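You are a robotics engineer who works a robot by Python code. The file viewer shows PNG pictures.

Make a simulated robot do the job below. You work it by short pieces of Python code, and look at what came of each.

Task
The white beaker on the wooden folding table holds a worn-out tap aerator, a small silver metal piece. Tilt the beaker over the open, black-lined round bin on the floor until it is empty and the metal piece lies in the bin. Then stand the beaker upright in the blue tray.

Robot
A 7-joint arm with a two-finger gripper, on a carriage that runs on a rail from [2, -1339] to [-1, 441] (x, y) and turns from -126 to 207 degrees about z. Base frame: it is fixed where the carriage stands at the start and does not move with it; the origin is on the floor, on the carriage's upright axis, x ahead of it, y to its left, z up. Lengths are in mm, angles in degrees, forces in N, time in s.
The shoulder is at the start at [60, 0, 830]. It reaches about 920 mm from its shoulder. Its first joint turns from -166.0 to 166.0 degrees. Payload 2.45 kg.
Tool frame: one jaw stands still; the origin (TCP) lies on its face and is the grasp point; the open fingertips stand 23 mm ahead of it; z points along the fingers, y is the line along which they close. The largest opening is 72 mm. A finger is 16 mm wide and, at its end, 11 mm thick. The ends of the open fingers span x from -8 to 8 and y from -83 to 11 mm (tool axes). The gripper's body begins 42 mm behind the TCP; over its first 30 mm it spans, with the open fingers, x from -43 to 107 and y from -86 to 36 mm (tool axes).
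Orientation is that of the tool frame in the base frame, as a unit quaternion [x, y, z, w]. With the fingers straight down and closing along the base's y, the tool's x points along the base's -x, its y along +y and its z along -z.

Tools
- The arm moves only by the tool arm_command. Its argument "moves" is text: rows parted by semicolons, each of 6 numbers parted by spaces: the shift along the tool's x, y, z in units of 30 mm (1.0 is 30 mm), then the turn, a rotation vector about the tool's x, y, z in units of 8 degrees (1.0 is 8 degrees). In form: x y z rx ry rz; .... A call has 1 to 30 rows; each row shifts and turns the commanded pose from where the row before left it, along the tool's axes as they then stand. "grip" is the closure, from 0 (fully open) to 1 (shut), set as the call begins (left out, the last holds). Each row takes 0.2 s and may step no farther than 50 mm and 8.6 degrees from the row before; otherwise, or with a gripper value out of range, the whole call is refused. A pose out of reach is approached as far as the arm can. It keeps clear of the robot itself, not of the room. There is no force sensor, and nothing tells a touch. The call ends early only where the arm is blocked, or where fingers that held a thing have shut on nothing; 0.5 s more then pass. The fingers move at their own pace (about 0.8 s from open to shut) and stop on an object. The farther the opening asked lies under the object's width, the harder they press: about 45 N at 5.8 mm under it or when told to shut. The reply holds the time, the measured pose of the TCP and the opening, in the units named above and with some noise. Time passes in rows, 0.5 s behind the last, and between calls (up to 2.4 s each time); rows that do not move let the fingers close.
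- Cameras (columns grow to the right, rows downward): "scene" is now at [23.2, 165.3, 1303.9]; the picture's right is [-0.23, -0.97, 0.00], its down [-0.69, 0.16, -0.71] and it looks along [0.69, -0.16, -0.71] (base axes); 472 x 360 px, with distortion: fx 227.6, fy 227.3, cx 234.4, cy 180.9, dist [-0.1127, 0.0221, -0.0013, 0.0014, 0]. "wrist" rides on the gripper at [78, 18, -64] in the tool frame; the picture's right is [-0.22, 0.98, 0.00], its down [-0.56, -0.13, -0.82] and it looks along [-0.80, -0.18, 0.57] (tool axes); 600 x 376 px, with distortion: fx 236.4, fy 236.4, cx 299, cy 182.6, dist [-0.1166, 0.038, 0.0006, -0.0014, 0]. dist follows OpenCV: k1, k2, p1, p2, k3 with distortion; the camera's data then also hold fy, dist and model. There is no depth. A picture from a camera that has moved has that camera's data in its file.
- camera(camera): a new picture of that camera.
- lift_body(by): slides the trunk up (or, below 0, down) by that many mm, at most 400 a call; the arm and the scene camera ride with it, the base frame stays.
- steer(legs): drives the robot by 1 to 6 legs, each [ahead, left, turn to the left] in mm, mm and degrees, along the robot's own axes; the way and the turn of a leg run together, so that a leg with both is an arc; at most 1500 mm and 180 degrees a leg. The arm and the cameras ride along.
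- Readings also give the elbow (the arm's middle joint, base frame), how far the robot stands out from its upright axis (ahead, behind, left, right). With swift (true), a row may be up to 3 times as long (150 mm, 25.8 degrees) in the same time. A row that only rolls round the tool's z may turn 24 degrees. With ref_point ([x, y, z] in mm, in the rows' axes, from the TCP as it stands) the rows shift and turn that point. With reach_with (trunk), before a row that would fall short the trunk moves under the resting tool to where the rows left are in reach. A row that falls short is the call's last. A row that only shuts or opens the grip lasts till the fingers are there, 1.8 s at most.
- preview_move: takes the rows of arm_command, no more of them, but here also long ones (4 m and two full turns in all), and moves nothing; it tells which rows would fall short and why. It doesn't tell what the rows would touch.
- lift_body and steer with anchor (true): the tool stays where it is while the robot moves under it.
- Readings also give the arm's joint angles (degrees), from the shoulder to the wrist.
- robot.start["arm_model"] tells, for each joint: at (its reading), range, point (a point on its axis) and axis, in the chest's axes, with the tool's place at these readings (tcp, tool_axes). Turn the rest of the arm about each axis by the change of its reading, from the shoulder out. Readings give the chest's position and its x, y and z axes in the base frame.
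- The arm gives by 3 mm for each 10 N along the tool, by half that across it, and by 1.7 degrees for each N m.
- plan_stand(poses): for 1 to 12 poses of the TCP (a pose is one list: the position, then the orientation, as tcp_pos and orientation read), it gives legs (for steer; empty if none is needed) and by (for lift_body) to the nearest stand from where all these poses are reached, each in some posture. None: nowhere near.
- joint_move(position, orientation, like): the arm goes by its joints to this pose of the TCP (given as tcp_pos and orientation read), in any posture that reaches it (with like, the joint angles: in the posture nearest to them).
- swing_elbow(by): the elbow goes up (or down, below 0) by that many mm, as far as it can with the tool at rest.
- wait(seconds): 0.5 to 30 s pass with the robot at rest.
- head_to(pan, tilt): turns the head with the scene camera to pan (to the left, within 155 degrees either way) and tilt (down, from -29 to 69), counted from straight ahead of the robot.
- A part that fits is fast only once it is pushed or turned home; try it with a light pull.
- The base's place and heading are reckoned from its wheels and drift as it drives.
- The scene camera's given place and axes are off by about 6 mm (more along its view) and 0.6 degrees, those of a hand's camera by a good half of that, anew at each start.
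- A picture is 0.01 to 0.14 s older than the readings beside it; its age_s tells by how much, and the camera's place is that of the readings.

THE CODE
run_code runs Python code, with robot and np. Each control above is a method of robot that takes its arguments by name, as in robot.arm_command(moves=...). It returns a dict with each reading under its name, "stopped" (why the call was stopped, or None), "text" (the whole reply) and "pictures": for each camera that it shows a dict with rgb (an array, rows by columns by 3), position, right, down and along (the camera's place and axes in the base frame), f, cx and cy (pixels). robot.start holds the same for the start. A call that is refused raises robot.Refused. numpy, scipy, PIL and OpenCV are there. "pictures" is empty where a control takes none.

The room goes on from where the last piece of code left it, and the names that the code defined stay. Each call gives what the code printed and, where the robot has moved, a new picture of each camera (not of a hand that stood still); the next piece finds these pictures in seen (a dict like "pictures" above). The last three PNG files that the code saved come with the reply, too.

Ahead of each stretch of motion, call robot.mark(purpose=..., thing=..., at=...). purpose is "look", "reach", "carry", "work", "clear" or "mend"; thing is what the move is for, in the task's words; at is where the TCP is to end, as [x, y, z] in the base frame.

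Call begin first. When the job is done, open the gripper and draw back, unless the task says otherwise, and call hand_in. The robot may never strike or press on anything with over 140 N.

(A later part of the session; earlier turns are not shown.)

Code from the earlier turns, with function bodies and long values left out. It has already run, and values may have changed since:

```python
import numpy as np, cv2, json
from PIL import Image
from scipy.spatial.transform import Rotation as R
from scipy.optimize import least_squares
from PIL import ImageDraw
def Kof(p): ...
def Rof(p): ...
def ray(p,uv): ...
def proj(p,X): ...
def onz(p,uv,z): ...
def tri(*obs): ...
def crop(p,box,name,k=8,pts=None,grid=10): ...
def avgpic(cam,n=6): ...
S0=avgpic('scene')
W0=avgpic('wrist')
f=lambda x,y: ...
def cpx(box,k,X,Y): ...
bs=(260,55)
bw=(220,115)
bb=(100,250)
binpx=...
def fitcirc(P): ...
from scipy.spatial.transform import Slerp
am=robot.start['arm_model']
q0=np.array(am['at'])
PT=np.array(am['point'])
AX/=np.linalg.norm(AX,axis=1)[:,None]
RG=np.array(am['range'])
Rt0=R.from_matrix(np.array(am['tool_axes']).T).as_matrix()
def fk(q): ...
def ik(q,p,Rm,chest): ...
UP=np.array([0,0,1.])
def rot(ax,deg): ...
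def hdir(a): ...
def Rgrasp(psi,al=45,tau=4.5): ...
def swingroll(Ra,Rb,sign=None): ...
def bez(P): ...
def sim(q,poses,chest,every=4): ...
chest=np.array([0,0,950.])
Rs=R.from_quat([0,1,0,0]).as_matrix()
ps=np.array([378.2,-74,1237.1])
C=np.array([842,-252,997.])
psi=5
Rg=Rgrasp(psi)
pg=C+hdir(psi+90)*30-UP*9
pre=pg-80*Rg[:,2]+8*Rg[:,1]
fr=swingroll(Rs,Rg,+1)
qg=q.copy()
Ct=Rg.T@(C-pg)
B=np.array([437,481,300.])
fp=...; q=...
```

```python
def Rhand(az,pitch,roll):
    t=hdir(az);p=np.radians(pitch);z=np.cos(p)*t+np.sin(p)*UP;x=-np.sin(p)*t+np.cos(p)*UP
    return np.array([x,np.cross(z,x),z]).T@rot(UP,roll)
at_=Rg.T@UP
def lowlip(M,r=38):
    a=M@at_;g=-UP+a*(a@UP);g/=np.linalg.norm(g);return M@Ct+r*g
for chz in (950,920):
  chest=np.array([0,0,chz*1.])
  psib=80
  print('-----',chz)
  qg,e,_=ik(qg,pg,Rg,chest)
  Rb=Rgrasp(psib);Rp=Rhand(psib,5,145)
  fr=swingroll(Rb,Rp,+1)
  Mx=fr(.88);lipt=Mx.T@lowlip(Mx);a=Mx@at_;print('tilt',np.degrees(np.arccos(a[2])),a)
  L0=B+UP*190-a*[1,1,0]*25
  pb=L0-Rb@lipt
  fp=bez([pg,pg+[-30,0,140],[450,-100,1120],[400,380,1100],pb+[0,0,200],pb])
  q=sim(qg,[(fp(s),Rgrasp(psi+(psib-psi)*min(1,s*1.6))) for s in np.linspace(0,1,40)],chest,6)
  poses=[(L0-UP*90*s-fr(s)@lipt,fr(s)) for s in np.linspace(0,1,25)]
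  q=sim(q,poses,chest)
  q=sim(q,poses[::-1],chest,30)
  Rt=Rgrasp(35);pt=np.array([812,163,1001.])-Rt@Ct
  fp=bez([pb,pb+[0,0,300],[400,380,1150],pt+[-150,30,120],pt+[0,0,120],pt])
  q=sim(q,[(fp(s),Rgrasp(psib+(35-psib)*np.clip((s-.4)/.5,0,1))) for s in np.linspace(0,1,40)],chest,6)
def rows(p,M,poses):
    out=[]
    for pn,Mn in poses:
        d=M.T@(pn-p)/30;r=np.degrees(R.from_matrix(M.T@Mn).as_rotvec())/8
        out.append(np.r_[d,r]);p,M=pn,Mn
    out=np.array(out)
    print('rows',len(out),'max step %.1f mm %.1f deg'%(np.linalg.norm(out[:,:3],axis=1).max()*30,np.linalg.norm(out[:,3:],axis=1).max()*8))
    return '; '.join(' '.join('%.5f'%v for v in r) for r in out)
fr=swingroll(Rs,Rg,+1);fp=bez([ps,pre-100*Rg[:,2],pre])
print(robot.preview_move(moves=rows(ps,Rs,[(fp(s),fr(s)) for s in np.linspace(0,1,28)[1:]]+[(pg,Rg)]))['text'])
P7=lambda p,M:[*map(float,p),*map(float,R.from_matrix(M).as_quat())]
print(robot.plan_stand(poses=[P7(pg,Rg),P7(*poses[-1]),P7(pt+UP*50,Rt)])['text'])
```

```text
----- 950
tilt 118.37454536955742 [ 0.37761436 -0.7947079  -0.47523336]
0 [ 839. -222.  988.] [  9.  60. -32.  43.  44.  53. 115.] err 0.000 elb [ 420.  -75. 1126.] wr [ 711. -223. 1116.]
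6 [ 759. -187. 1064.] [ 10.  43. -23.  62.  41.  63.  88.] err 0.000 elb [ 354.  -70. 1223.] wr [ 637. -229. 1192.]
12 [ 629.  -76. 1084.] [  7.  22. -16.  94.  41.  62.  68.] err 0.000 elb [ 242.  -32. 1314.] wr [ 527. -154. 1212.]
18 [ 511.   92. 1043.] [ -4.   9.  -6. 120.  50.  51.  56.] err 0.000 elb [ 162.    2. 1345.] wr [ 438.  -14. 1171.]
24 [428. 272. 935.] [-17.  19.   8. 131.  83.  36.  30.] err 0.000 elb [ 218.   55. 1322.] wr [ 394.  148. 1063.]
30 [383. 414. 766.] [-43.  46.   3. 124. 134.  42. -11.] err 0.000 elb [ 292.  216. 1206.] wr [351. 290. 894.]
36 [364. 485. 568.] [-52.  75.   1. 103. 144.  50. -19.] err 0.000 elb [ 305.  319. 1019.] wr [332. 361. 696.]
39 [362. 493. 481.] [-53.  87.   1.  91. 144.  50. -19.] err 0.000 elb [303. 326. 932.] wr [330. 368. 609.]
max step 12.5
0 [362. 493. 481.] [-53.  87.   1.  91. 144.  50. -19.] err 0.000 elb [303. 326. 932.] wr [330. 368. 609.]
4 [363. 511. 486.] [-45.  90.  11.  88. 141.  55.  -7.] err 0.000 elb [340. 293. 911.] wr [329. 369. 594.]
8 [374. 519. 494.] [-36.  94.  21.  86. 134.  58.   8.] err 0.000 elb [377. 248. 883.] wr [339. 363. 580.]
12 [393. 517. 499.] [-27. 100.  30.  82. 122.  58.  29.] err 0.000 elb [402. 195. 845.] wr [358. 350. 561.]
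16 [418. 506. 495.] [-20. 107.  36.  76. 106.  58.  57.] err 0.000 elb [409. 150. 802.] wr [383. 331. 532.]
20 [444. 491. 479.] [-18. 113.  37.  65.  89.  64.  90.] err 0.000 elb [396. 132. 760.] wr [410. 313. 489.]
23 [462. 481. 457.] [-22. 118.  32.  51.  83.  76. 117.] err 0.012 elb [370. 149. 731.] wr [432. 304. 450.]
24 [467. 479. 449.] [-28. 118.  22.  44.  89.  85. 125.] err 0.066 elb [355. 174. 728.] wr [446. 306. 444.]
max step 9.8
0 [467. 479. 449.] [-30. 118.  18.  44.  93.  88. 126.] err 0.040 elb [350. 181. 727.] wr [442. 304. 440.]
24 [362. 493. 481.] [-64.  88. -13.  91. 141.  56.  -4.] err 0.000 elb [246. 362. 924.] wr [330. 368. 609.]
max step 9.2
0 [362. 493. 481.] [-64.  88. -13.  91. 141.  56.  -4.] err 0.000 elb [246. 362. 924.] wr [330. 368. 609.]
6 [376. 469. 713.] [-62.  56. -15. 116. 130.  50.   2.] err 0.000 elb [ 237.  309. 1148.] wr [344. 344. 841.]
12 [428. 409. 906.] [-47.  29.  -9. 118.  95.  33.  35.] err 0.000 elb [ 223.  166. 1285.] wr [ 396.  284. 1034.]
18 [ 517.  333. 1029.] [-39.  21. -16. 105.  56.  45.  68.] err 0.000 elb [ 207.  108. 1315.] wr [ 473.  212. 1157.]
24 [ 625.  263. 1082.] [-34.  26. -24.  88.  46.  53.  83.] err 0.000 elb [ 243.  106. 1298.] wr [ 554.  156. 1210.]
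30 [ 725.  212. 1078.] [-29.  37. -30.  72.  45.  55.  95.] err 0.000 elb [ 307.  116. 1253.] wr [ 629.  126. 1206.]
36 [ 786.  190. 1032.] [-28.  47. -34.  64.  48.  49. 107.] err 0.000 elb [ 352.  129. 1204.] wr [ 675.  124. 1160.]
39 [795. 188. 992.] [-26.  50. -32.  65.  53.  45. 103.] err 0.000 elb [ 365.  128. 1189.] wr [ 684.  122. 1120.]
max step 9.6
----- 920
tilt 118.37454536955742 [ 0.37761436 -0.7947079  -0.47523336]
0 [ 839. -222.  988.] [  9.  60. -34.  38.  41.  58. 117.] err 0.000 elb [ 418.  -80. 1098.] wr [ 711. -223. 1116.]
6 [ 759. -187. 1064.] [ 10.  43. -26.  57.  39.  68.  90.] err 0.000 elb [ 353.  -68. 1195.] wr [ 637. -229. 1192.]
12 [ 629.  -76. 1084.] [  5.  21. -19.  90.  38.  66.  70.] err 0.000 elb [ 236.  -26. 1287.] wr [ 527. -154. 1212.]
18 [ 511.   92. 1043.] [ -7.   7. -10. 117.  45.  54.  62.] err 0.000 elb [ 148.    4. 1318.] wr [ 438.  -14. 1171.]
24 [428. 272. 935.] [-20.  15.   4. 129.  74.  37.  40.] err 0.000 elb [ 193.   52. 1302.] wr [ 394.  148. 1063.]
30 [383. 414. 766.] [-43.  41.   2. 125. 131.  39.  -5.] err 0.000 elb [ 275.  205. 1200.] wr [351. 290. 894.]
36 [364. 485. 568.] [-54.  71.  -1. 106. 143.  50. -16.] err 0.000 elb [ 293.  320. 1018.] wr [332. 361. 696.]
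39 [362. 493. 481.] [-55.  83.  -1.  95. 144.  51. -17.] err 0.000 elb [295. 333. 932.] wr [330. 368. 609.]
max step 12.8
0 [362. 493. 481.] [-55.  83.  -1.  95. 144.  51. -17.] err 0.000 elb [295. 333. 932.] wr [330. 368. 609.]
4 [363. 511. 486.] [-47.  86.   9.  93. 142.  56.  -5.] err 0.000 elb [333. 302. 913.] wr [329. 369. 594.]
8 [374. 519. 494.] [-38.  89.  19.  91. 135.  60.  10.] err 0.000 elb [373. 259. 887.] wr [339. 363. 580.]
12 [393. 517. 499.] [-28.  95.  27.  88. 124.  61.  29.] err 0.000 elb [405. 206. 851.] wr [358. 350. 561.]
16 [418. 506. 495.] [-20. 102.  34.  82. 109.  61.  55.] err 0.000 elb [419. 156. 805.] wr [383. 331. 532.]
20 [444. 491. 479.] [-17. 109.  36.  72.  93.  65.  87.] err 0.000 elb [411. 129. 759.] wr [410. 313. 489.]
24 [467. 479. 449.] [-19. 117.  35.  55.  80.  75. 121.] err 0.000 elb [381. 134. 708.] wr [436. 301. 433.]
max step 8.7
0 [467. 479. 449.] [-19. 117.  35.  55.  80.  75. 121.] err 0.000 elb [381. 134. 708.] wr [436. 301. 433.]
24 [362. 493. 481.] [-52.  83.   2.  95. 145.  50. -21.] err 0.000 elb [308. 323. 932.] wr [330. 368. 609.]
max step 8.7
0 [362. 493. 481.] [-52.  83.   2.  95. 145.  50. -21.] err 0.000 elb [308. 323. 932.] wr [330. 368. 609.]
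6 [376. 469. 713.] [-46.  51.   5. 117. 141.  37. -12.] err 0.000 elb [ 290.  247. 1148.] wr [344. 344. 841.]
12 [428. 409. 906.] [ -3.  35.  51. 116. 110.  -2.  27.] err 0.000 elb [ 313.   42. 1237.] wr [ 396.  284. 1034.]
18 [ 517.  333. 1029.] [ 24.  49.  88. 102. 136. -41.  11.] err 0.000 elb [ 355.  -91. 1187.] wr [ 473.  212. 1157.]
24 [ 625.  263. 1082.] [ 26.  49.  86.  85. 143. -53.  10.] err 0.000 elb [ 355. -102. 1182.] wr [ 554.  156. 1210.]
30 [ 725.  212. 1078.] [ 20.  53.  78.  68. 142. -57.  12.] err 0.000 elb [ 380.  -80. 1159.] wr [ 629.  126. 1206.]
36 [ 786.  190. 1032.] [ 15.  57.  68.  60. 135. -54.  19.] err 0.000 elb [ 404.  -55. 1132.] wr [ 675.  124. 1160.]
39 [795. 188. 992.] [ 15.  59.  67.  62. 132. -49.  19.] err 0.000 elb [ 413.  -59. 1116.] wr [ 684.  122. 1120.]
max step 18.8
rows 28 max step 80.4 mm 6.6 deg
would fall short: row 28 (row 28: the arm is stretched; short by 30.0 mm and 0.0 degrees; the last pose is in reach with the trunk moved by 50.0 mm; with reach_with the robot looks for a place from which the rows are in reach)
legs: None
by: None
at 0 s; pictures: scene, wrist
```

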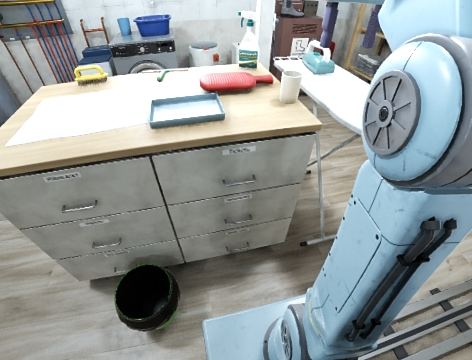

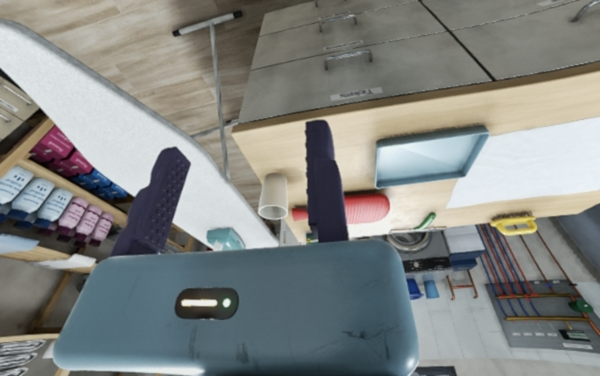

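```python
for name,pp in [('grasp',[P7(pg,Rg)]),('pour end',[P7(*poses[-1])]),('pour all',[P7(*x) for x in poses[::6]]),('tray',[P7(pt+UP*50,Rt),P7(pt,Rt)]),('pour+tray',[P7(*x) for x in poses[::6]]+[P7(pt+UP*50,Rt),P7(pt,Rt)]),('grasp+lift',[P7(pg,Rg),P7(pg+UP*40,Rg)]),('grasp+pour high',[P7(pg,Rg),P7(poses[-1][0]+UP*40,poses[-1][1])])]:
    print(name,robot.plan_stand(poses=pp)['text'].replace('\n',' | '))
```

```text
grasp legs: [[0.2, -148.5, 0.0]] | by: 200.0
pour end legs: [] | by: -100.0
pour all legs: [] | by: -100.0
tray legs: [[-0.1, 76.5, 0.0]] | by: 200.0
pour+tray legs: [[-0.2, 150.0, 0.0]] | by: 100.0
grasp+lift legs: [[0.2, -150.6, 0.0]] | by: 200.0
grasp+pour high legs: None | by: None
at 0 s; pictures: scene, wrist
```

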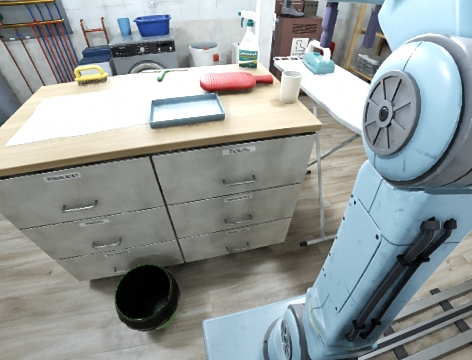

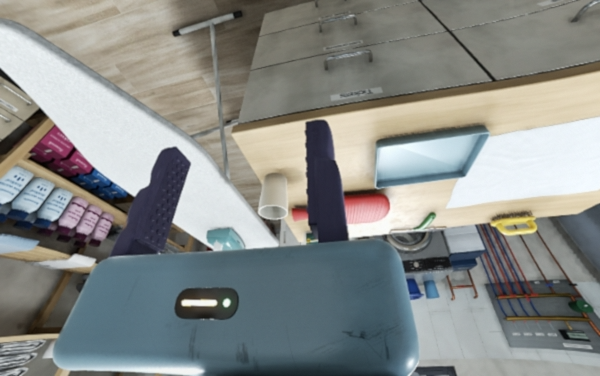

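```python
def pose(r): return np.array(r['tcp_pos'],float),R.from_quat(r['orientation']).as_matrix()
def ease(n,a=.2,b=.25):
    t=(np.arange(n)+.5)/n
    v=np.ones(n)
    if a>0: v=np.minimum(v,np.sin(np.pi/2*np.minimum(1,t/a)))
    if b>0: v=np.minimum(v,np.sin(np.pi/2*np.minimum(1,(1-t)/b)))
    return np.cumsum(v)/v.sum()
def timed(fp,fr,n,a=.2,b=.25,mm=50,deg=8.6):
    ss=np.linspace(0,1,300);P=[fp(s) for s in ss];Ms=[fr(s) for s in ss]
    d=[((np.linalg.norm(P[i+1]-P[i])/mm)**4+(np.degrees(R.from_matrix(Ms[i].T@Ms[i+1]).magnitude())/deg)**4)**.25+1e-9 for i in range(299)]
    c=np.r_[0,np.cumsum(d)];c/=c[-1]
    return [(fp(s),fr(s)) for s in np.interp(ease(n,a,b),c,ss)]
robot.mark(purpose='reach',thing='white beaker',at=[float(v) for v in pg])
r=robot.lift_body(by=110,anchor=True);print(r['text'])
S1=avgpic('scene',4)
p,M=pose(r)
path=timed(bez([p,pre-100*Rg[:,2],pre]),swingroll(M,Rg,+1),27)
mv=rows(p,M,path)
pv=robot.preview_move(moves=rows(p,M,path+[(pg+8*Rg[:,2],Rg)]));print(pv)
```

```text
t: 2.0
tcp_pos: [378.3, -73.6, 1236.7]
orientation: [0.0, 1.0, 0.0, 0.0]
width: 72.1
joint angles: [8.7, -4.3, -3.9, 88.4, -40.1, 118.1, -52.4]
elbow: [65.2, -3.0, 1348.3]
trunk travel left (down, up): [-423.0, 167.0]
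robot x, y, heading: [0.6, -1.4, 0.1]
stands out: [443.0, 228.0, 651.0, 1549.0]
chest position: [-0.4, 0.1, 939.3]
chest axes: [[1.0, 0.0, 0.0], [0.0, 1.0, 0.0], [0.0, 0.0, 1.0]]
head pan, tilt: [-13.1, 45.0]
rows 27 max step 29.6 mm 8.0 deg
rows 28 max step 88.4 mm 8.0 deg
{'stopped': None, 'text': 'every row is in reach', 'every row is in reach': '', 'pictures': {}}
at 2 s; pictures: scene, wrist
```

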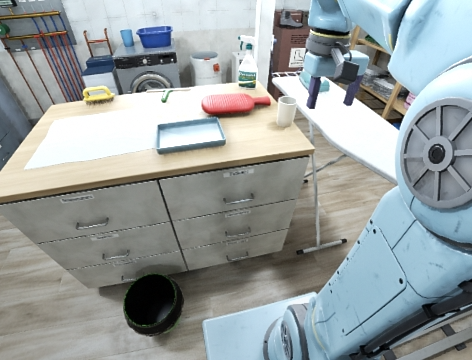

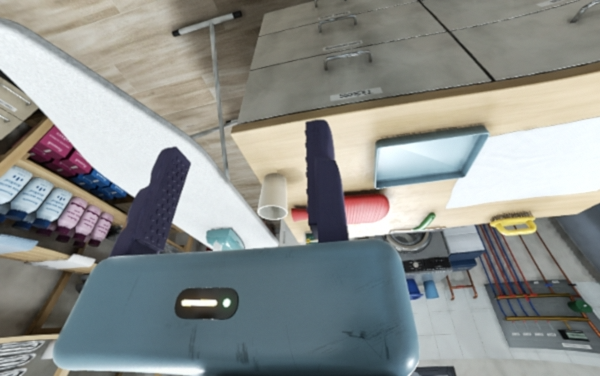

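```python
r=robot.arm_command(moves=mv,grip=0.45);print(r['text'])
cmd=path[-1];print(cmd[0],R.from_matrix(cmd[1]).as_quat())
W2=avgpic('wrist');S2=avgpic('scene',4)
crop(W2,(0,0,600,376),'a.png',3,grid=20)
crop(S2,(200,30,400,180),'b.png',6)
```

```text
t: 7.9
tcp_pos: [781.7, -231.9, 1045.9]
orientation: [0.922, 0.054, 0.384, 0.019]
width: 39.8
joint angles: [10.2, 46.4, -25.2, 56.8, 36.9, 51.8, 112.1]
elbow: [368.1, -72.5, 1192.4]
joints allow a turn about the tool's z of: [70.0, -330.0]
trunk travel left (down, up): [-423.0, 167.0]
robot x, y, heading: [0.6, -1.4, 0.1]
stands out: [811.0, 228.0, 651.0, 1549.0]
chest position: [0.5, 0.6, 938.4]
chest axes: [[1.0, 0.0, 0.0002], [0.0, 1.0, 0.0001], [-0.0002, -0.0001, 1.0]]
head pan, tilt: [-13.1, 45.0]
[ 783.34031738 -230.56799494 1045.02183332] [0.92163326 0.05527777 0.38360658 0.01955727]
at 8 s; pictures: scene, wrist, a.png, b.png
```

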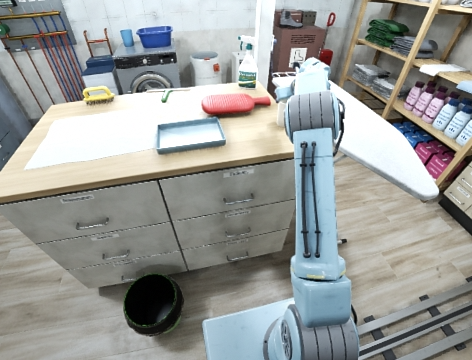

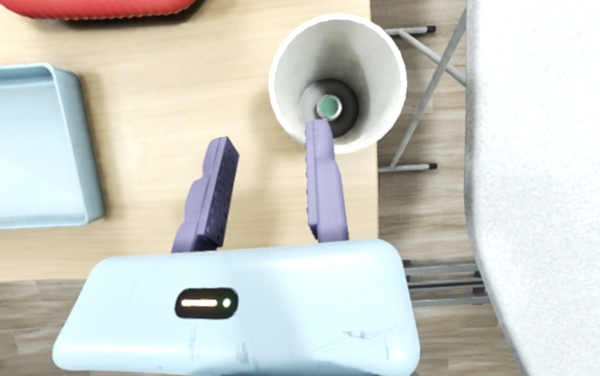

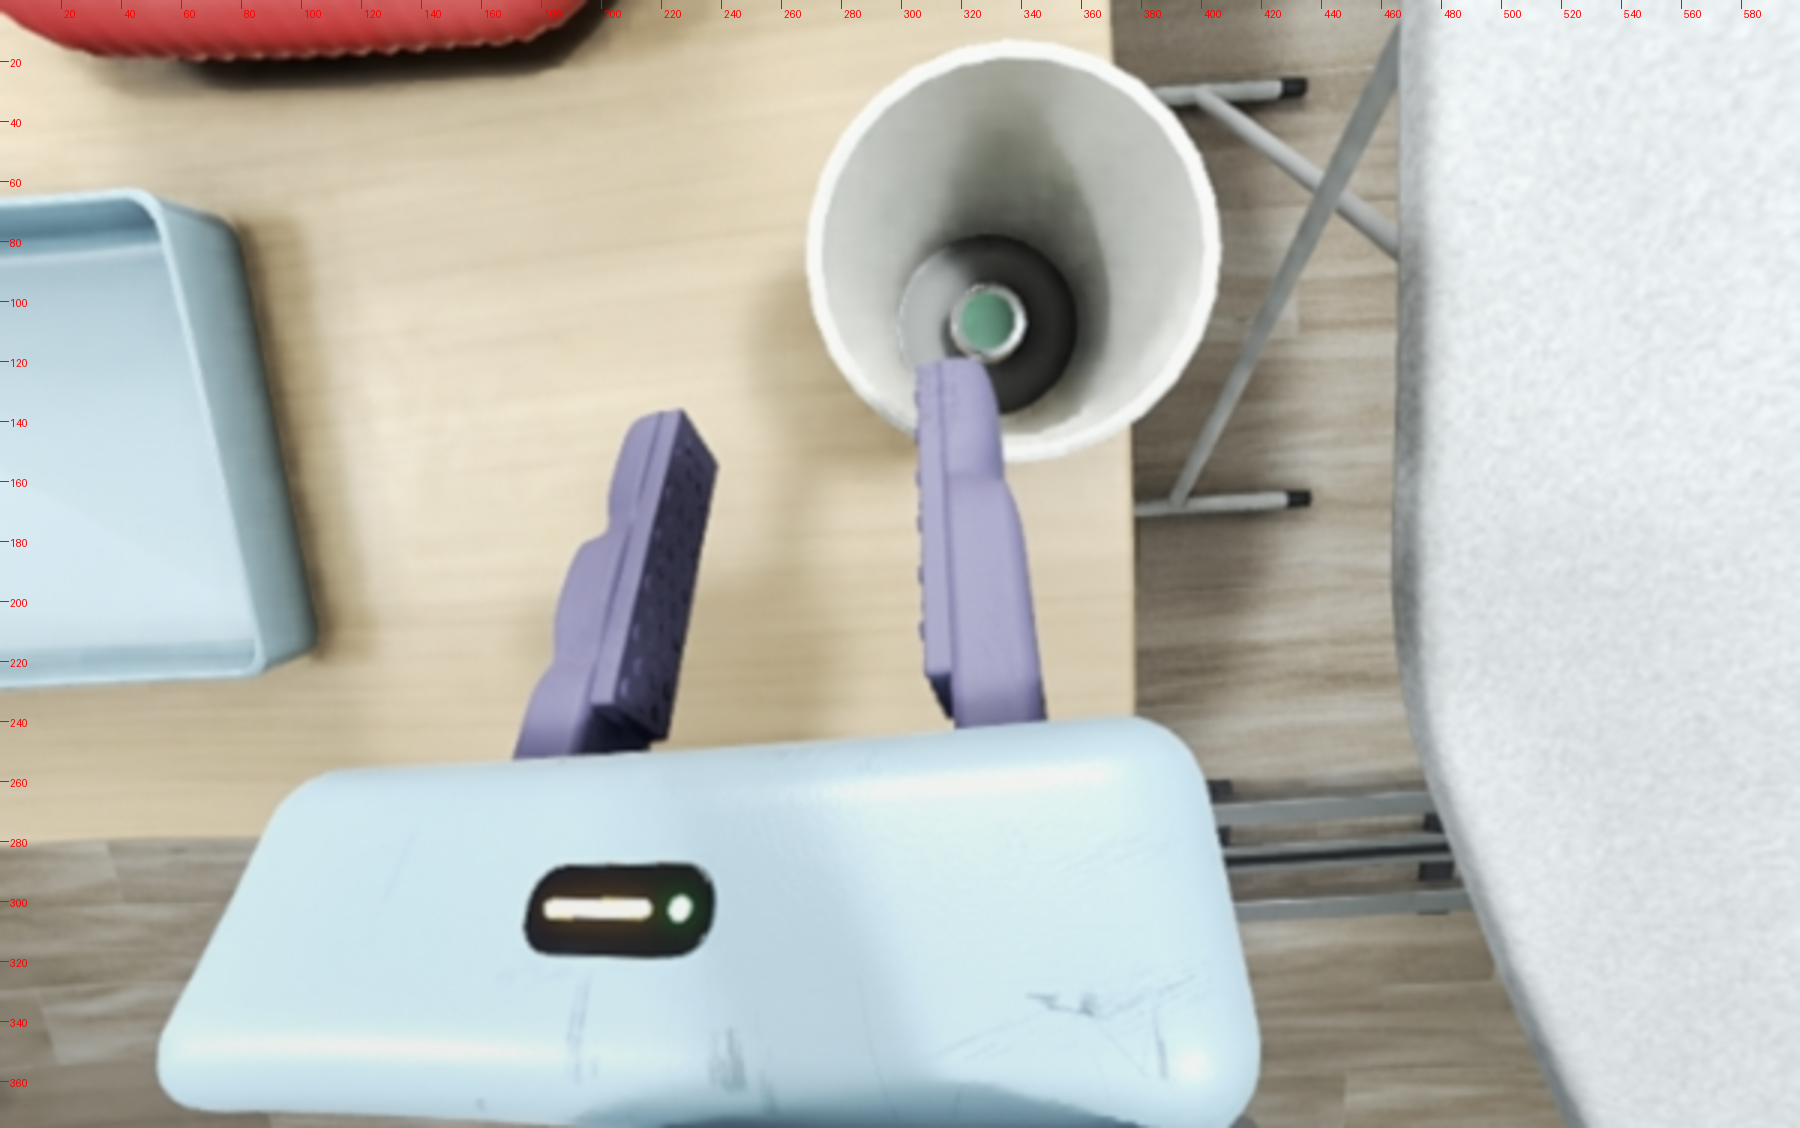

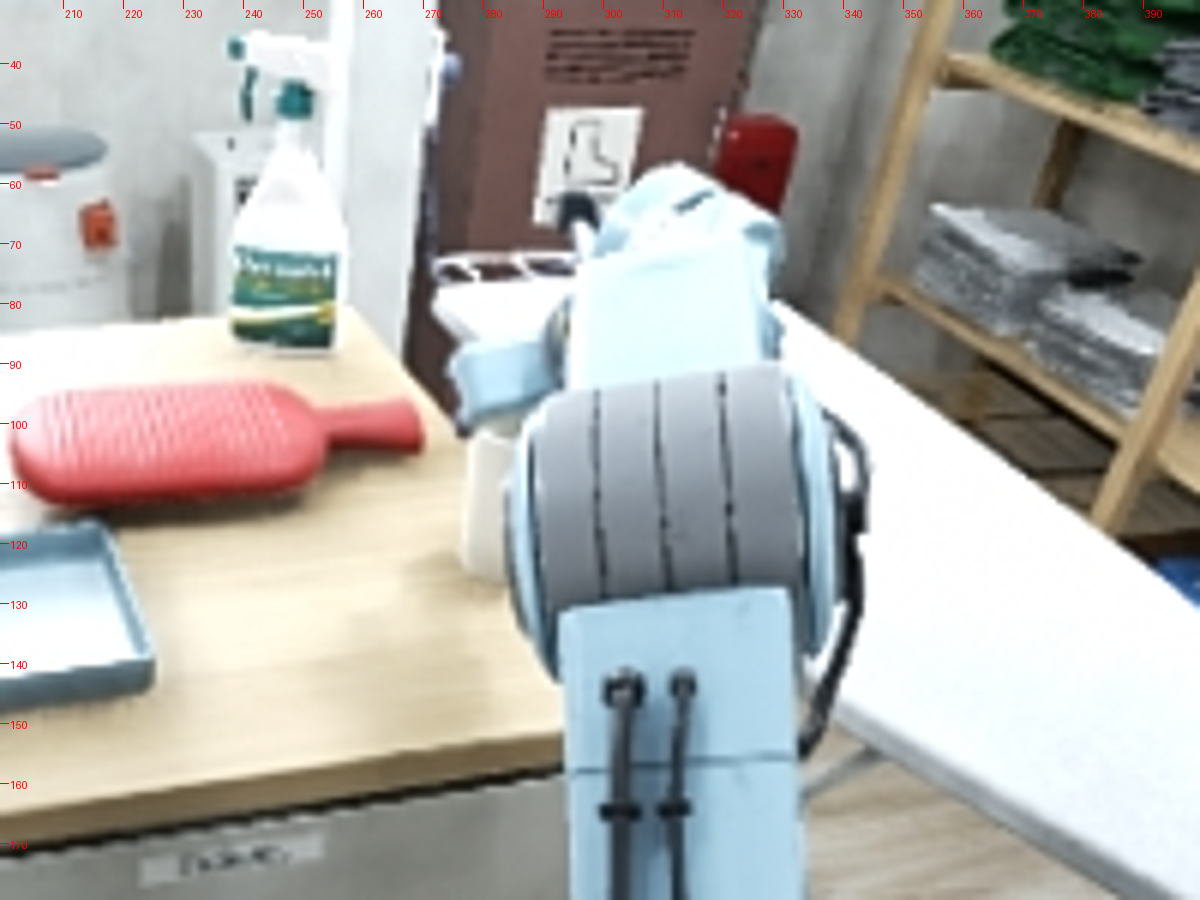

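```python
from scipy.ndimage import map_coordinates, gaussian_filter1d
def edges(p,c,r0,r1,angs,sign,ch=2):
    g=p['rgb'][:,:,ch].astype(float);out=[]
    for a in np.radians(angs):
        rr=np.arange(r0,r1,.1);u=c[0]+rr*np.cos(a);v=c[1]+rr*np.sin(a)
        d=gaussian_filter1d(map_coordinates(g,[v,u],order=1),6,order=1)*sign
        i=d.argmax();out.append((u[i],v[i]))
    return np.array(out)
angs=np.r_[130:440:10]
eo=edges(W2,(337.5,83),66,74,angs,-1);ei=edges(W2,(337.5,83),60,68,np.r_[170:370:10],+1)
for z in (990,995,1000,1005):
    co,e=fitcirc(np.array([onz(W2,q,z) for q in eo]));ci,e2=fitcirc(np.array([onz(W2,q,z) for q in ei]))
    print(z,co,e,ci,e2,'W0 resid',(proj(W0,[*co[:2],z])[0]-cpx(bw,10,530,974)).round(1),'S0',(proj(S0,[*co[:2],z])[0]-cpx(bs,12,391,231)).round(1))
p,M=pose(r)
print('cam in tool',M.T@(W2['position']-p),(M.T@Rof(W2)).round(3))
tips=np.array([[8,0,23],[-8,0,23],[8,-39.8,23],[-8,-39.8,23],[8,11,23],[8,0,0],[8,0,-23],[8,-39.8,-23],[-8,-39.8,-23]])
tp=proj(W2,p+tips@M.T);print(tp.round(1))
crop(W2,(180,0,420,260),'a.png',5,pts=np.r_[eo,ei,tp])
print('tray near right top',tri((W2,f(262,675)),(W0,cpx((365,115),9,103,290))))
print('tray far right top',tri((W2,f(152,192)),(W0,cpx((365,115),9,98,658))))
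print('tray near right bottom',tri((W2,f(315,650)),(W0,cpx((365,115),9,110,228))))
for z in (890,895,900): print(z,'edges',onz(W2,f(100,840),z).round(1),onz(W2,f(1133,600),z).round(1),onz(W2,f(1113,30),z).round(1),onz(W0,cpx(bw,10,112,190),z).round(1))
```

```text
990 [ 827.8 -254.7   44. ] 0.3 [ 827.7 -254.7   40.5] 0.2 W0 resid [-2.4 -4.1] S0 [2.  2.5]
995 [ 826.7 -254.3   42.5] 0.3 [ 826.6 -254.2   39.2] 0.2 W0 resid [-2.5 -2.7] S0 [2.2 1.3]
1000 [ 825.6 -253.8   41.1] 0.3 [ 825.5 -253.8   37.9] 0.2 W0 resid [-2.6 -1.2] S0 [2.4 0.1]
1005 [ 824.5 -253.3   39.7] 0.3 [ 824.4 -253.3   36.6] 0.2 W0 resid [-2.6  0.2] S0 [ 2.6 -1.1]
cam in tool [ 77.61177718  17.16221347 -62.78025543] [[-0.217 -0.559 -0.8  ]
 [ 0.976 -0.124 -0.178]
 [-0.    -0.82   0.572]]
[[295.4 118.9]
 [302.6 142.8]
 [217.2 133.4]
 [231.2 154.4]
 [319.1 114.9]
 [294.9 156.6]
 [294.3 207. ]
 [193.5 217.4]
 [214.3 233.6]]
tray near right top (array([719.2,  30.5, 924.3]), [array([-0.6, -0.1]), array([-0.2, -0.2])])
tray far right top (array([897.6,  36.2, 920.8]), [array([-2.3, -1. ]), array([-0.3, -0.4])])
tray near right bottom (array([721.6,  35.5, 898.4]), [array([-2.9, -0.5]), array([-1. , -0.8])])
890 edges [626.7 182.7 890. ] [ 724.9 -302.5  890. ] [ 922.7 -302.6  890. ] [ 637.2 -296.3  890. ]
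895 edges [629.9 174.4 895. ] [ 726.3 -301.3  895. ] [ 920.1 -301.4  895. ] [ 633.1 -293.4  895. ]
900 edges [633.2 166.2 900. ] [ 727.6 -300.1  900. ] [ 917.6 -300.2  900. ] [ 629.  -290.5  900. ]
at 8 s; pictures: a.png
```

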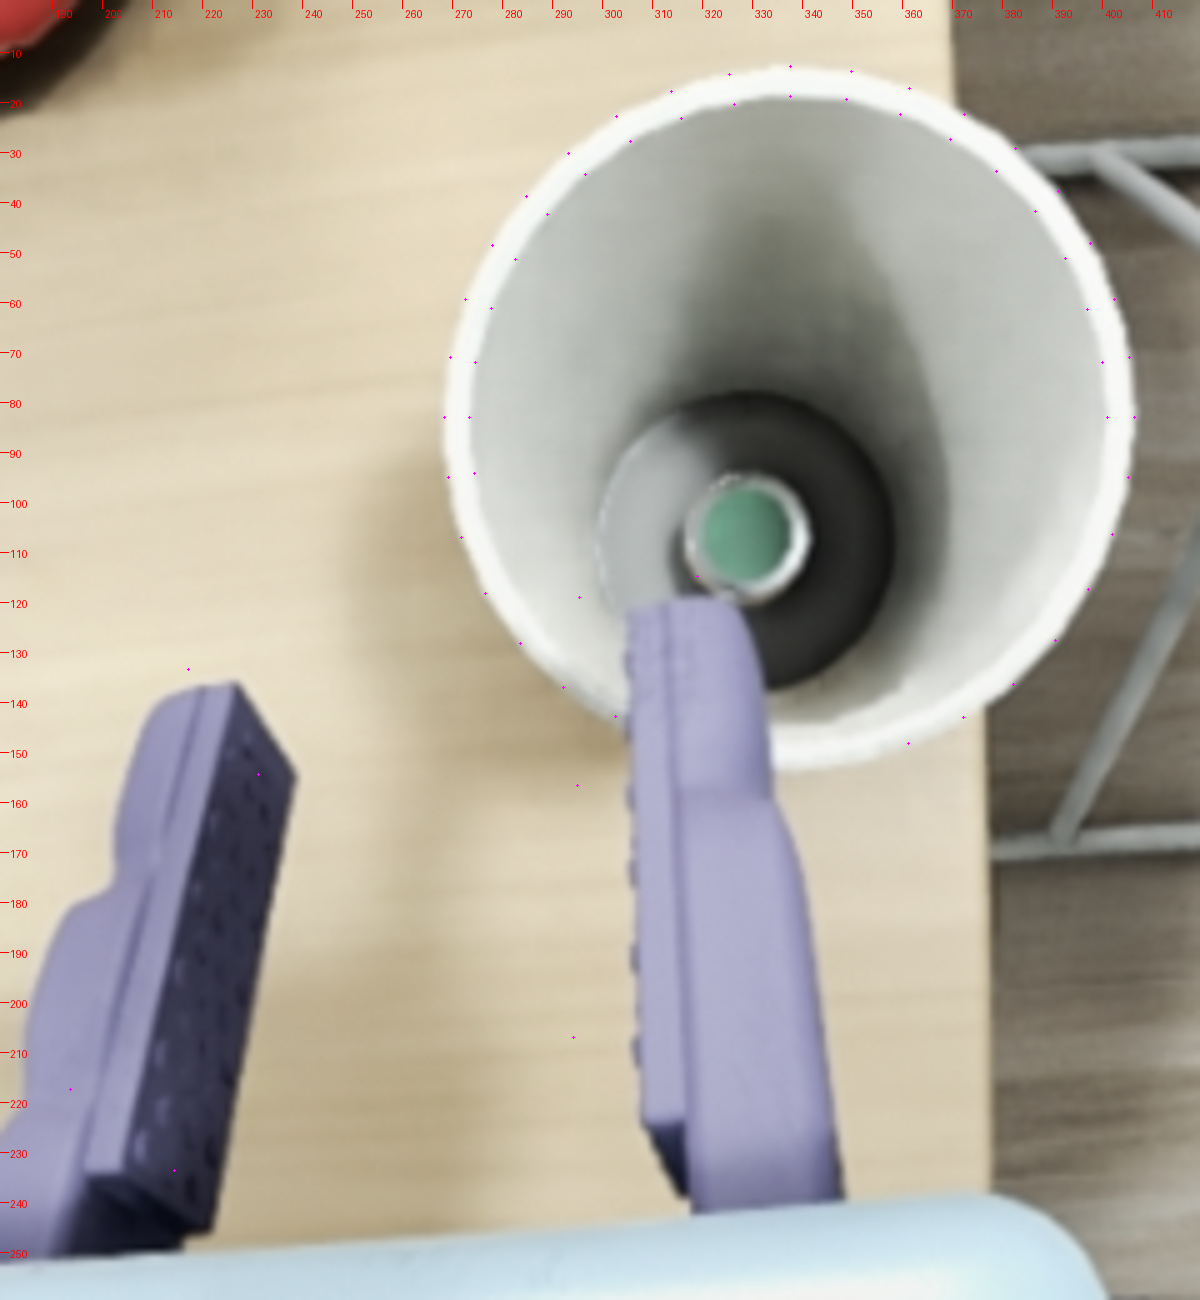

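```python
def getpose(n=8):
    rs=[robot.camera(camera='wrist') for i in range(n)]
    return rs
rs=getpose(2);print([ (k) for k in rs[0].keys()]);print(rs[0]['text']);print([x['pictures']['wrist']['position'] for x in rs])
def corr(p,x):
    q=dict(p);Rc=Rof(p);q['position']=p['position']+Rc@x[:3];Rn=Rc@R.from_rotvec(np.radians(x[3:6])).as_matrix()
    q['right'],q['down'],q['along']=Rn.T;return q
p2,M2=pose(r);p0,M0=pose(robot.start)
print(M0.T@(W0['position']-p0),M2.T@(W2['position']-p2))
camT=(M0.T@(W0['position']-p0)+M2.T@(W2['position']-p2))/2
camR=R.from_matrix([M0.T@Rof(W0),M2.T@Rof(W2)]).mean().as_matrix()
WT=dict(W0);WT['position']=camT;WT['right'],WT['down'],WT['along']=camR.T
def toolof(W):
    M=Rof(W)@camR.T;return W['position']-M@camT,M
bt=(365,115);bts=(140,80)
feat=[[('w',W2,f(262,675)),('w',W0,cpx(bt,9,103,290)),('s',S0,cpx(bts,12,1018,398))],
      [('w',W2,f(152,192)),('w',W0,cpx(bt,9,98,658)),('s',S0,cpx(bts,12,918,155))],
      [('w',W0,cpx(bt,9,1123,160)),('s',S0,cpx(bts,12,113,503))],
      [('w',W0,cpx(bt,9,905,550)),('s',S0,cpx(bts,12,143,236))],
      [('w',W0,cpx(bw,10,112,190)),('s',S0,cpx(bs,12,746,824))],
      [('w',W0,f(795,42)),('s',S0,f(855,724))]]
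X0=[tri(*[(o[1],o[2]) for o in ft])[0] for ft in feat]
def res(x):
    xw,xs=x[:6],x[6:12];zb,rec,hw=x[12:15];c=x[15:18];ro=x[18];X=x[19:].reshape(-1,3)
    o=[xw/[3.5,3.5,4.5,.35,.35,.35],xs/[6,6,9,.6,.6,.6],[(rec-.3)/.5,(hw-8)/.4]]
    wt=corr(WT,xw)
    P=[[hw,rec,23],[hw,-39.8-rec,23],[-hw,-39.8-rec,23],[hw,-39.8-rec,zb],[-hw,-39.8-rec,zb],[hw,rec,zb],[hw,-72.1-rec,23],[-hw,-72.1-rec,23]]
    U=[(305.3,121),(226.8,136),(239,154.5),(204,234),(222,246),(307.8,224.5),f(527,440),f(572,489)]
    o.append(((proj(wt,P)-U)/.8).ravel())
    w2=corr(W2,xw)
    o.append([(np.linalg.norm(onz(w2,q,c[2])-c)-ro)/.3 for q in eo[::2]])
    o.append((proj(corr(W0,xw),c)[0]-cpx(bw,10,530,976))/.4);o.append((proj(corr(S0,xs),c)[0]-cpx(bs,12,391,230))/.5)
    for Xi,ft in zip(X,feat):
        for k,pc,uv in ft:o.append((proj(corr(pc,xw if k=='w' else xs),Xi)[0]-uv)/.8)
    o.append([(X[i][2]-X[0][2])/1. for i in (1,2,3)])
    o.append([(onz(w2,f(1133,600),X[4][2])[1]-X[4][1])/1.5,(onz(w2,f(200,838),X[4][2])[0]-X[4][0])/3])
    return np.concatenate([np.ravel(a) for a in o])
sol=least_squares(res,np.r_[np.zeros(12),-28,.3,8,826,-252,1002,40,np.ravel(X0)])
x=sol.x;sd=np.sqrt(np.diag(np.linalg.inv(sol.jac.T@sol.jac)))
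np.set_printoptions(suppress=True,linewidth=150)
print('cost',sol.cost,len(sol.fun));print('w',x[:6].round(2),sd[:6].round(2));print('s',x[6:12].round(2),sd[6:12].round(2));print(x[12:19].round(1),sd[12:19].round(1));print(x[19:].reshape(-1,3).round(1));print(sol.fun.round(1))
xw,xs=x[:6].copy(),x[6:12].copy();C=x[15:18].copy();ro=x[18];XF=x[19:].reshape(-1,3).copy()
w2=corr(W2,xw)
print('inner',fitcirc(np.array([onz(w2,q,C[2]) for q in ei])))
for z in (895,900,905,910): print(z,fitcirc(np.array([onz(w2,cpx((180,0),5,*q),z) for q in [(745,390),(895,540),(597,540),(790,685),(850,432),(640,435)]])),onz(corr(W0,xw),cpx(bw,10,548,578),z).round(1))
```

```text
['stopped', 'text', 'taken', 'pictures']
taken
[array([ 792.9, -240.5, 1146.2]), array([ 792.9, -240.5, 1146.2])]
[ 79.   17.3 -61.5] [ 77.61177718  17.16221347 -62.78025543]
cost 11.077434260089516 83
w [-3.8   0.97 -5.16 -0.24  0.01  0.11] [0.35 0.52 1.25 0.18 0.09 0.2 ]
s [ 4.5   1.29 -1.19  0.44  0.19 -0.11] [4.78 4.5  4.75 0.32 0.29 0.28]
[ -30.8    0.7    7.5  824.1 -250.1 1009.7   39.9] [0.6 0.3 0.2 0.7 0.5 2.5 0.7]
[[ 719.    31.1  931. ]
 [ 893.8   31.6  930.6]
 [ 720.4  283.5  931. ]
 [ 888.8  284.4  931.2]
 [ 630.1 -297.1  900.9]
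 [ 644.9 -295.8   95.1]]
[-1.1  0.3 -1.1 -0.7  0.   0.3  0.7  0.2 -0.1  0.7  0.3 -0.2  0.7 -1.2 -0.3  0.6  0.5 -0.5  0.2 -0.2 -0.1 -0.5  0.4  0.8 -0.  -0.2 -0.8 -0.4 -0.4
  0.1 -0.3  0.7 -0.   0.1  0.  -0.  -0.5  0.2 -0.4  0.3 -0.   0.1  0.   0.2  0.6 -1.   0.1 -0.3  0.2 -0.5  0.9  0.   1.9  0.8  0.5 -0.1 -0.3  0.2
 -0.7  0.4 -0.  -0.1  0.2  0.2  0.2  0.2 -0.3  0.3 -0.4  0.9 -0.5  0.3  0.3  0.2 -0.7 -0.2 -0.9 -0.3 -0.5 -0.   0.2 -0.5 -0.2]
inner (array([ 824. , -250.1,   36.8]), np.float64(0.2))
895 (array([ 825.6, -250.5,   31.3]), np.float64(0.1)) [ 801.9 -244.9  895. ]
900 (array([ 824.9, -250.2,   30.7]), np.float64(0.1)) [ 795.7 -242.6  900. ]
905 (array([ 824.3, -250. ,   30.1]), np.float64(0.1)) [ 789.5 -240.3  905. ]
910 (array([ 823.7, -249.7,   29.5]), np.float64(0.1)) [ 783.2 -238.   910. ]
at 8 s; pictures: none, as the robot has not moved
```

```python
AL=40;TAU=3.7;psi=5
Rg=Rgrasp(psi,AL,TAU)
def pgrasp(C,ri=36.8): return C+hdir(psi+90)*(ri-6.65)-1.2*hdir(psi)-UP*10
pg=pgrasp(C)
tp2,tM2=toolof(W2);print(tp2,p2,cmd[0])
p=(tp2+p2)/2;M=R.from_matrix([tM2,M2]).mean().as_matrix()
tgt=pg+2.0*Rg[:,1]
sl=Slerp([0,1],R.from_matrix([M,Rg]))
path=timed(bez([p,tgt+7*Rg[:,1]-10*Rg[:,2],tgt]),lambda s:sl(min(1,s*1.5)).as_matrix(),7,.3,.5)
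r=robot.arm_command(moves=rows(p,M,path));print(r['text']);print(tgt)
cmd=path[-1]
W3=avgpic('wrist');w3=corr(W3,xw)
def circ(c,rad,n=36,a0=0,a1=360): return np.array([c+rad*hdir(a) for a in np.linspace(a0,a1,n,endpoint=False)])
crop(W3,(180,0,520,280),'a.png',4,pts=np.r_[proj(w3,circ(C,39.9)),proj(w3,circ(C,36.8))],grid=20)
```

```text
[ 780.69484538 -231.94453196 1045.86079098] [ 781.7 -231.9 1045.9] [ 783.34031738 -230.56799494 1045.02183332]
rows 7 max step 12.4 mm 1.3 deg
t: 9.6
tcp_pos: [823.1, -220.3, 999.7]
orientation: [0.938, 0.055, 0.343, 0.016]
width: 39.8
joint angles: [10.0, 57.4, -28.6, 41.0, 31.4, 60.3, 119.6]
elbow: [410.6, -79.3, 1126.4]
joints allow a turn about the tool's z of: [60.0, -320.0]
trunk travel left (down, up): [-423.0, 167.0]
robot x, y, heading: [0.6, -1.4, 0.1]
stands out: [861.0, 228.0, 651.0, 1549.0]
chest position: [0.6, 0.6, 938.4]
chest axes: [[1.0, 0.0, -0.0001], [0.0, 1.0, 0.0], [0.0001, 0.0, 1.0]]
head pan, tilt: [-13.1, 45.0]
[ 820.49632236 -222.17332788  999.81581783]
at 10 s; pictures: scene, wrist, a.png
```

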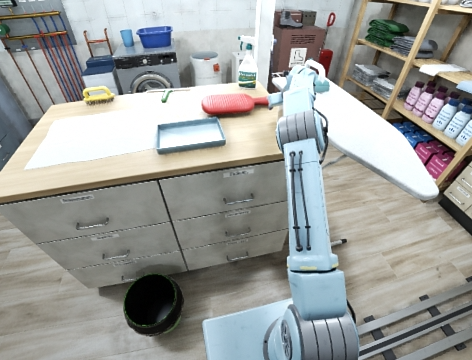

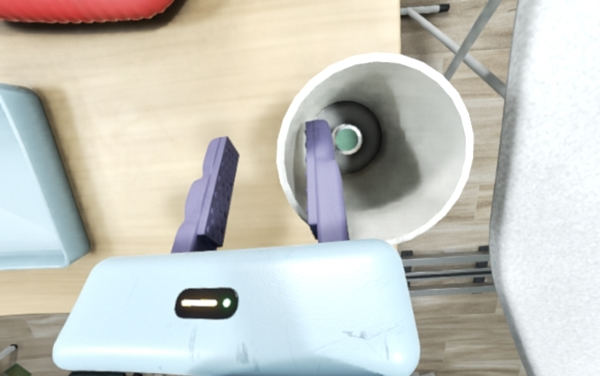

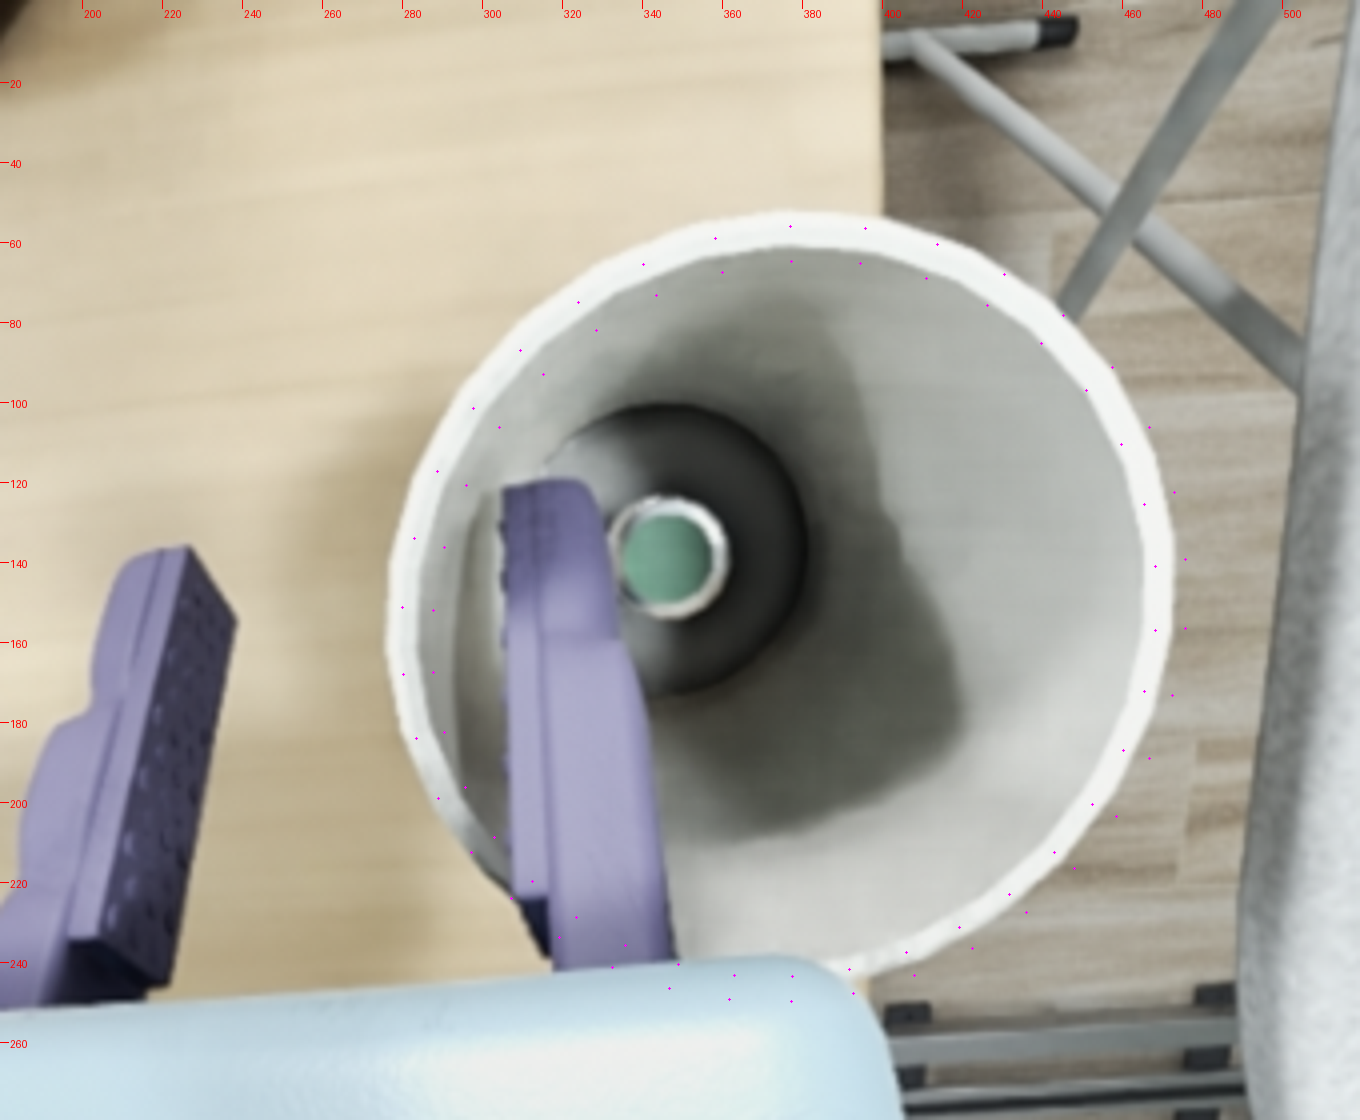

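```python
eo3=edges(W3,(374.5,150),92,104,np.r_[140:430:10],-1);ei3=edges(W3,(374.5,150),85,95,np.r_[150:420:10],+1)
tp3,tM3=toolof(W3);print(tp3)
for z in (1005,1008,1010,1012):
    print(z,fitcirc(np.array([onz(w3,q,z) for q in eo3])),fitcirc(np.array([onz(w2,q,z) for q in eo])),fitcirc(np.array([onz(w3,q,z) for q in ei3])),fitcirc(np.array([onz(w2,q,z) for q in ei])))
c3=fitcirc(np.array([onz(w3,q,1010) for q in eo3]))[0];C3=np.r_[c3[:2],1010]
print('needed shift',pgrasp(C3)-tp3,'along t,n',(pgrasp(C3)-tp3)@hdir(psi),(pgrasp(C3)-tp3)@hdir(psi+90))
```

```text
[ 821.28135538 -220.94887535  999.82340973]
1005 (array([ 824.8, -249.8,   41.8]), np.float64(1.1)) (array([ 825.2, -250.5,   41.2]), np.float64(0.3)) (array([ 824.7, -249.8,   38.6]), np.float64(0.1)) (array([ 825. , -250.5,   38. ]), np.float64(0.2))
1008 (array([ 825.3, -249.1,   40.5]), np.float64(1.1)) (array([ 824.5, -250.3,   40.4]), np.float64(0.3)) (array([ 825.2, -249.1,   37.4]), np.float64(0.1)) (array([ 824.4, -250.2,   37.2]), np.float64(0.2))
1010 (array([ 825.7, -248.7,   39.7]), np.float64(1.1)) (array([ 824.1, -250.1,   39.8]), np.float64(0.3)) (array([ 825.6, -248.6,   36.6]), np.float64(0.1)) (array([ 823.9, -250.1,   36.7]), np.float64(0.2))
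1012 (array([ 826. , -248.2,   38.9]), np.float64(1.1)) (array([ 823.6, -249.9,   39.3]), np.float64(0.3)) (array([ 825.9, -248.1,   35.8]), np.float64(0.1)) (array([ 823.5, -249.9,   36.2]), np.float64(0.2))
needed shift [0.59546534 2.17955861 0.17659027] along t,n 0.7831604647342378 2.119366505176316
at 10 s; pictures: none, as the robot has not moved
```

```python
p,M=cmd
d=0.6*hdir(psi)+2.0*hdir(psi+90)
path=[(p+d*.6,M),(p+d,M),(p+d,M),(p+d,M)]
r=robot.arm_command(moves=rows(p,M,path),grip=1);print(r['text'])
cmd=path[-1];rG=r
W4=avgpic('wrist');w4=corr(W4,xw);print(toolof(W4)[0],cmd[0])
crop(W4,(180,0,520,280),'a.png',4,pts=np.r_[proj(w4,circ(C3,39.8)),proj(w4,circ(C3,36.7)),proj(w4,circ(C3-UP*105,30.1))],grid=20)
```

```text
rows 4 max step 1.3 mm 0.0 deg
t: 10.5
tcp_pos: [823.0, -219.4, 998.9]
orientation: [0.938, 0.055, 0.343, 0.015]
width: 8.0
joint angles: [9.9, 57.4, -28.7, 41.1, 31.4, 60.2, 119.7]
elbow: [408.9, -83.7, 1128.3]
joints allow a turn about the tool's z of: [60.0, -320.0]
trunk travel left (down, up): [-423.0, 167.0]
robot x, y, heading: [0.6, -1.4, 0.1]
stands out: [862.0, 228.0, 651.0, 1549.0]
chest position: [0.6, 0.6, 938.4]
chest axes: [[1.0, 0.0, 0.0], [0.0, 1.0, 0.0], [0.0, 0.0, 1.0]]
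head pan, tilt: [-13.1, 45.0]
[ 822.02719265 -219.61201763  998.42019428] [ 820.91972769 -220.12864504  999.81581783]
at 11 s; pictures: scene, wrist, a.png
```

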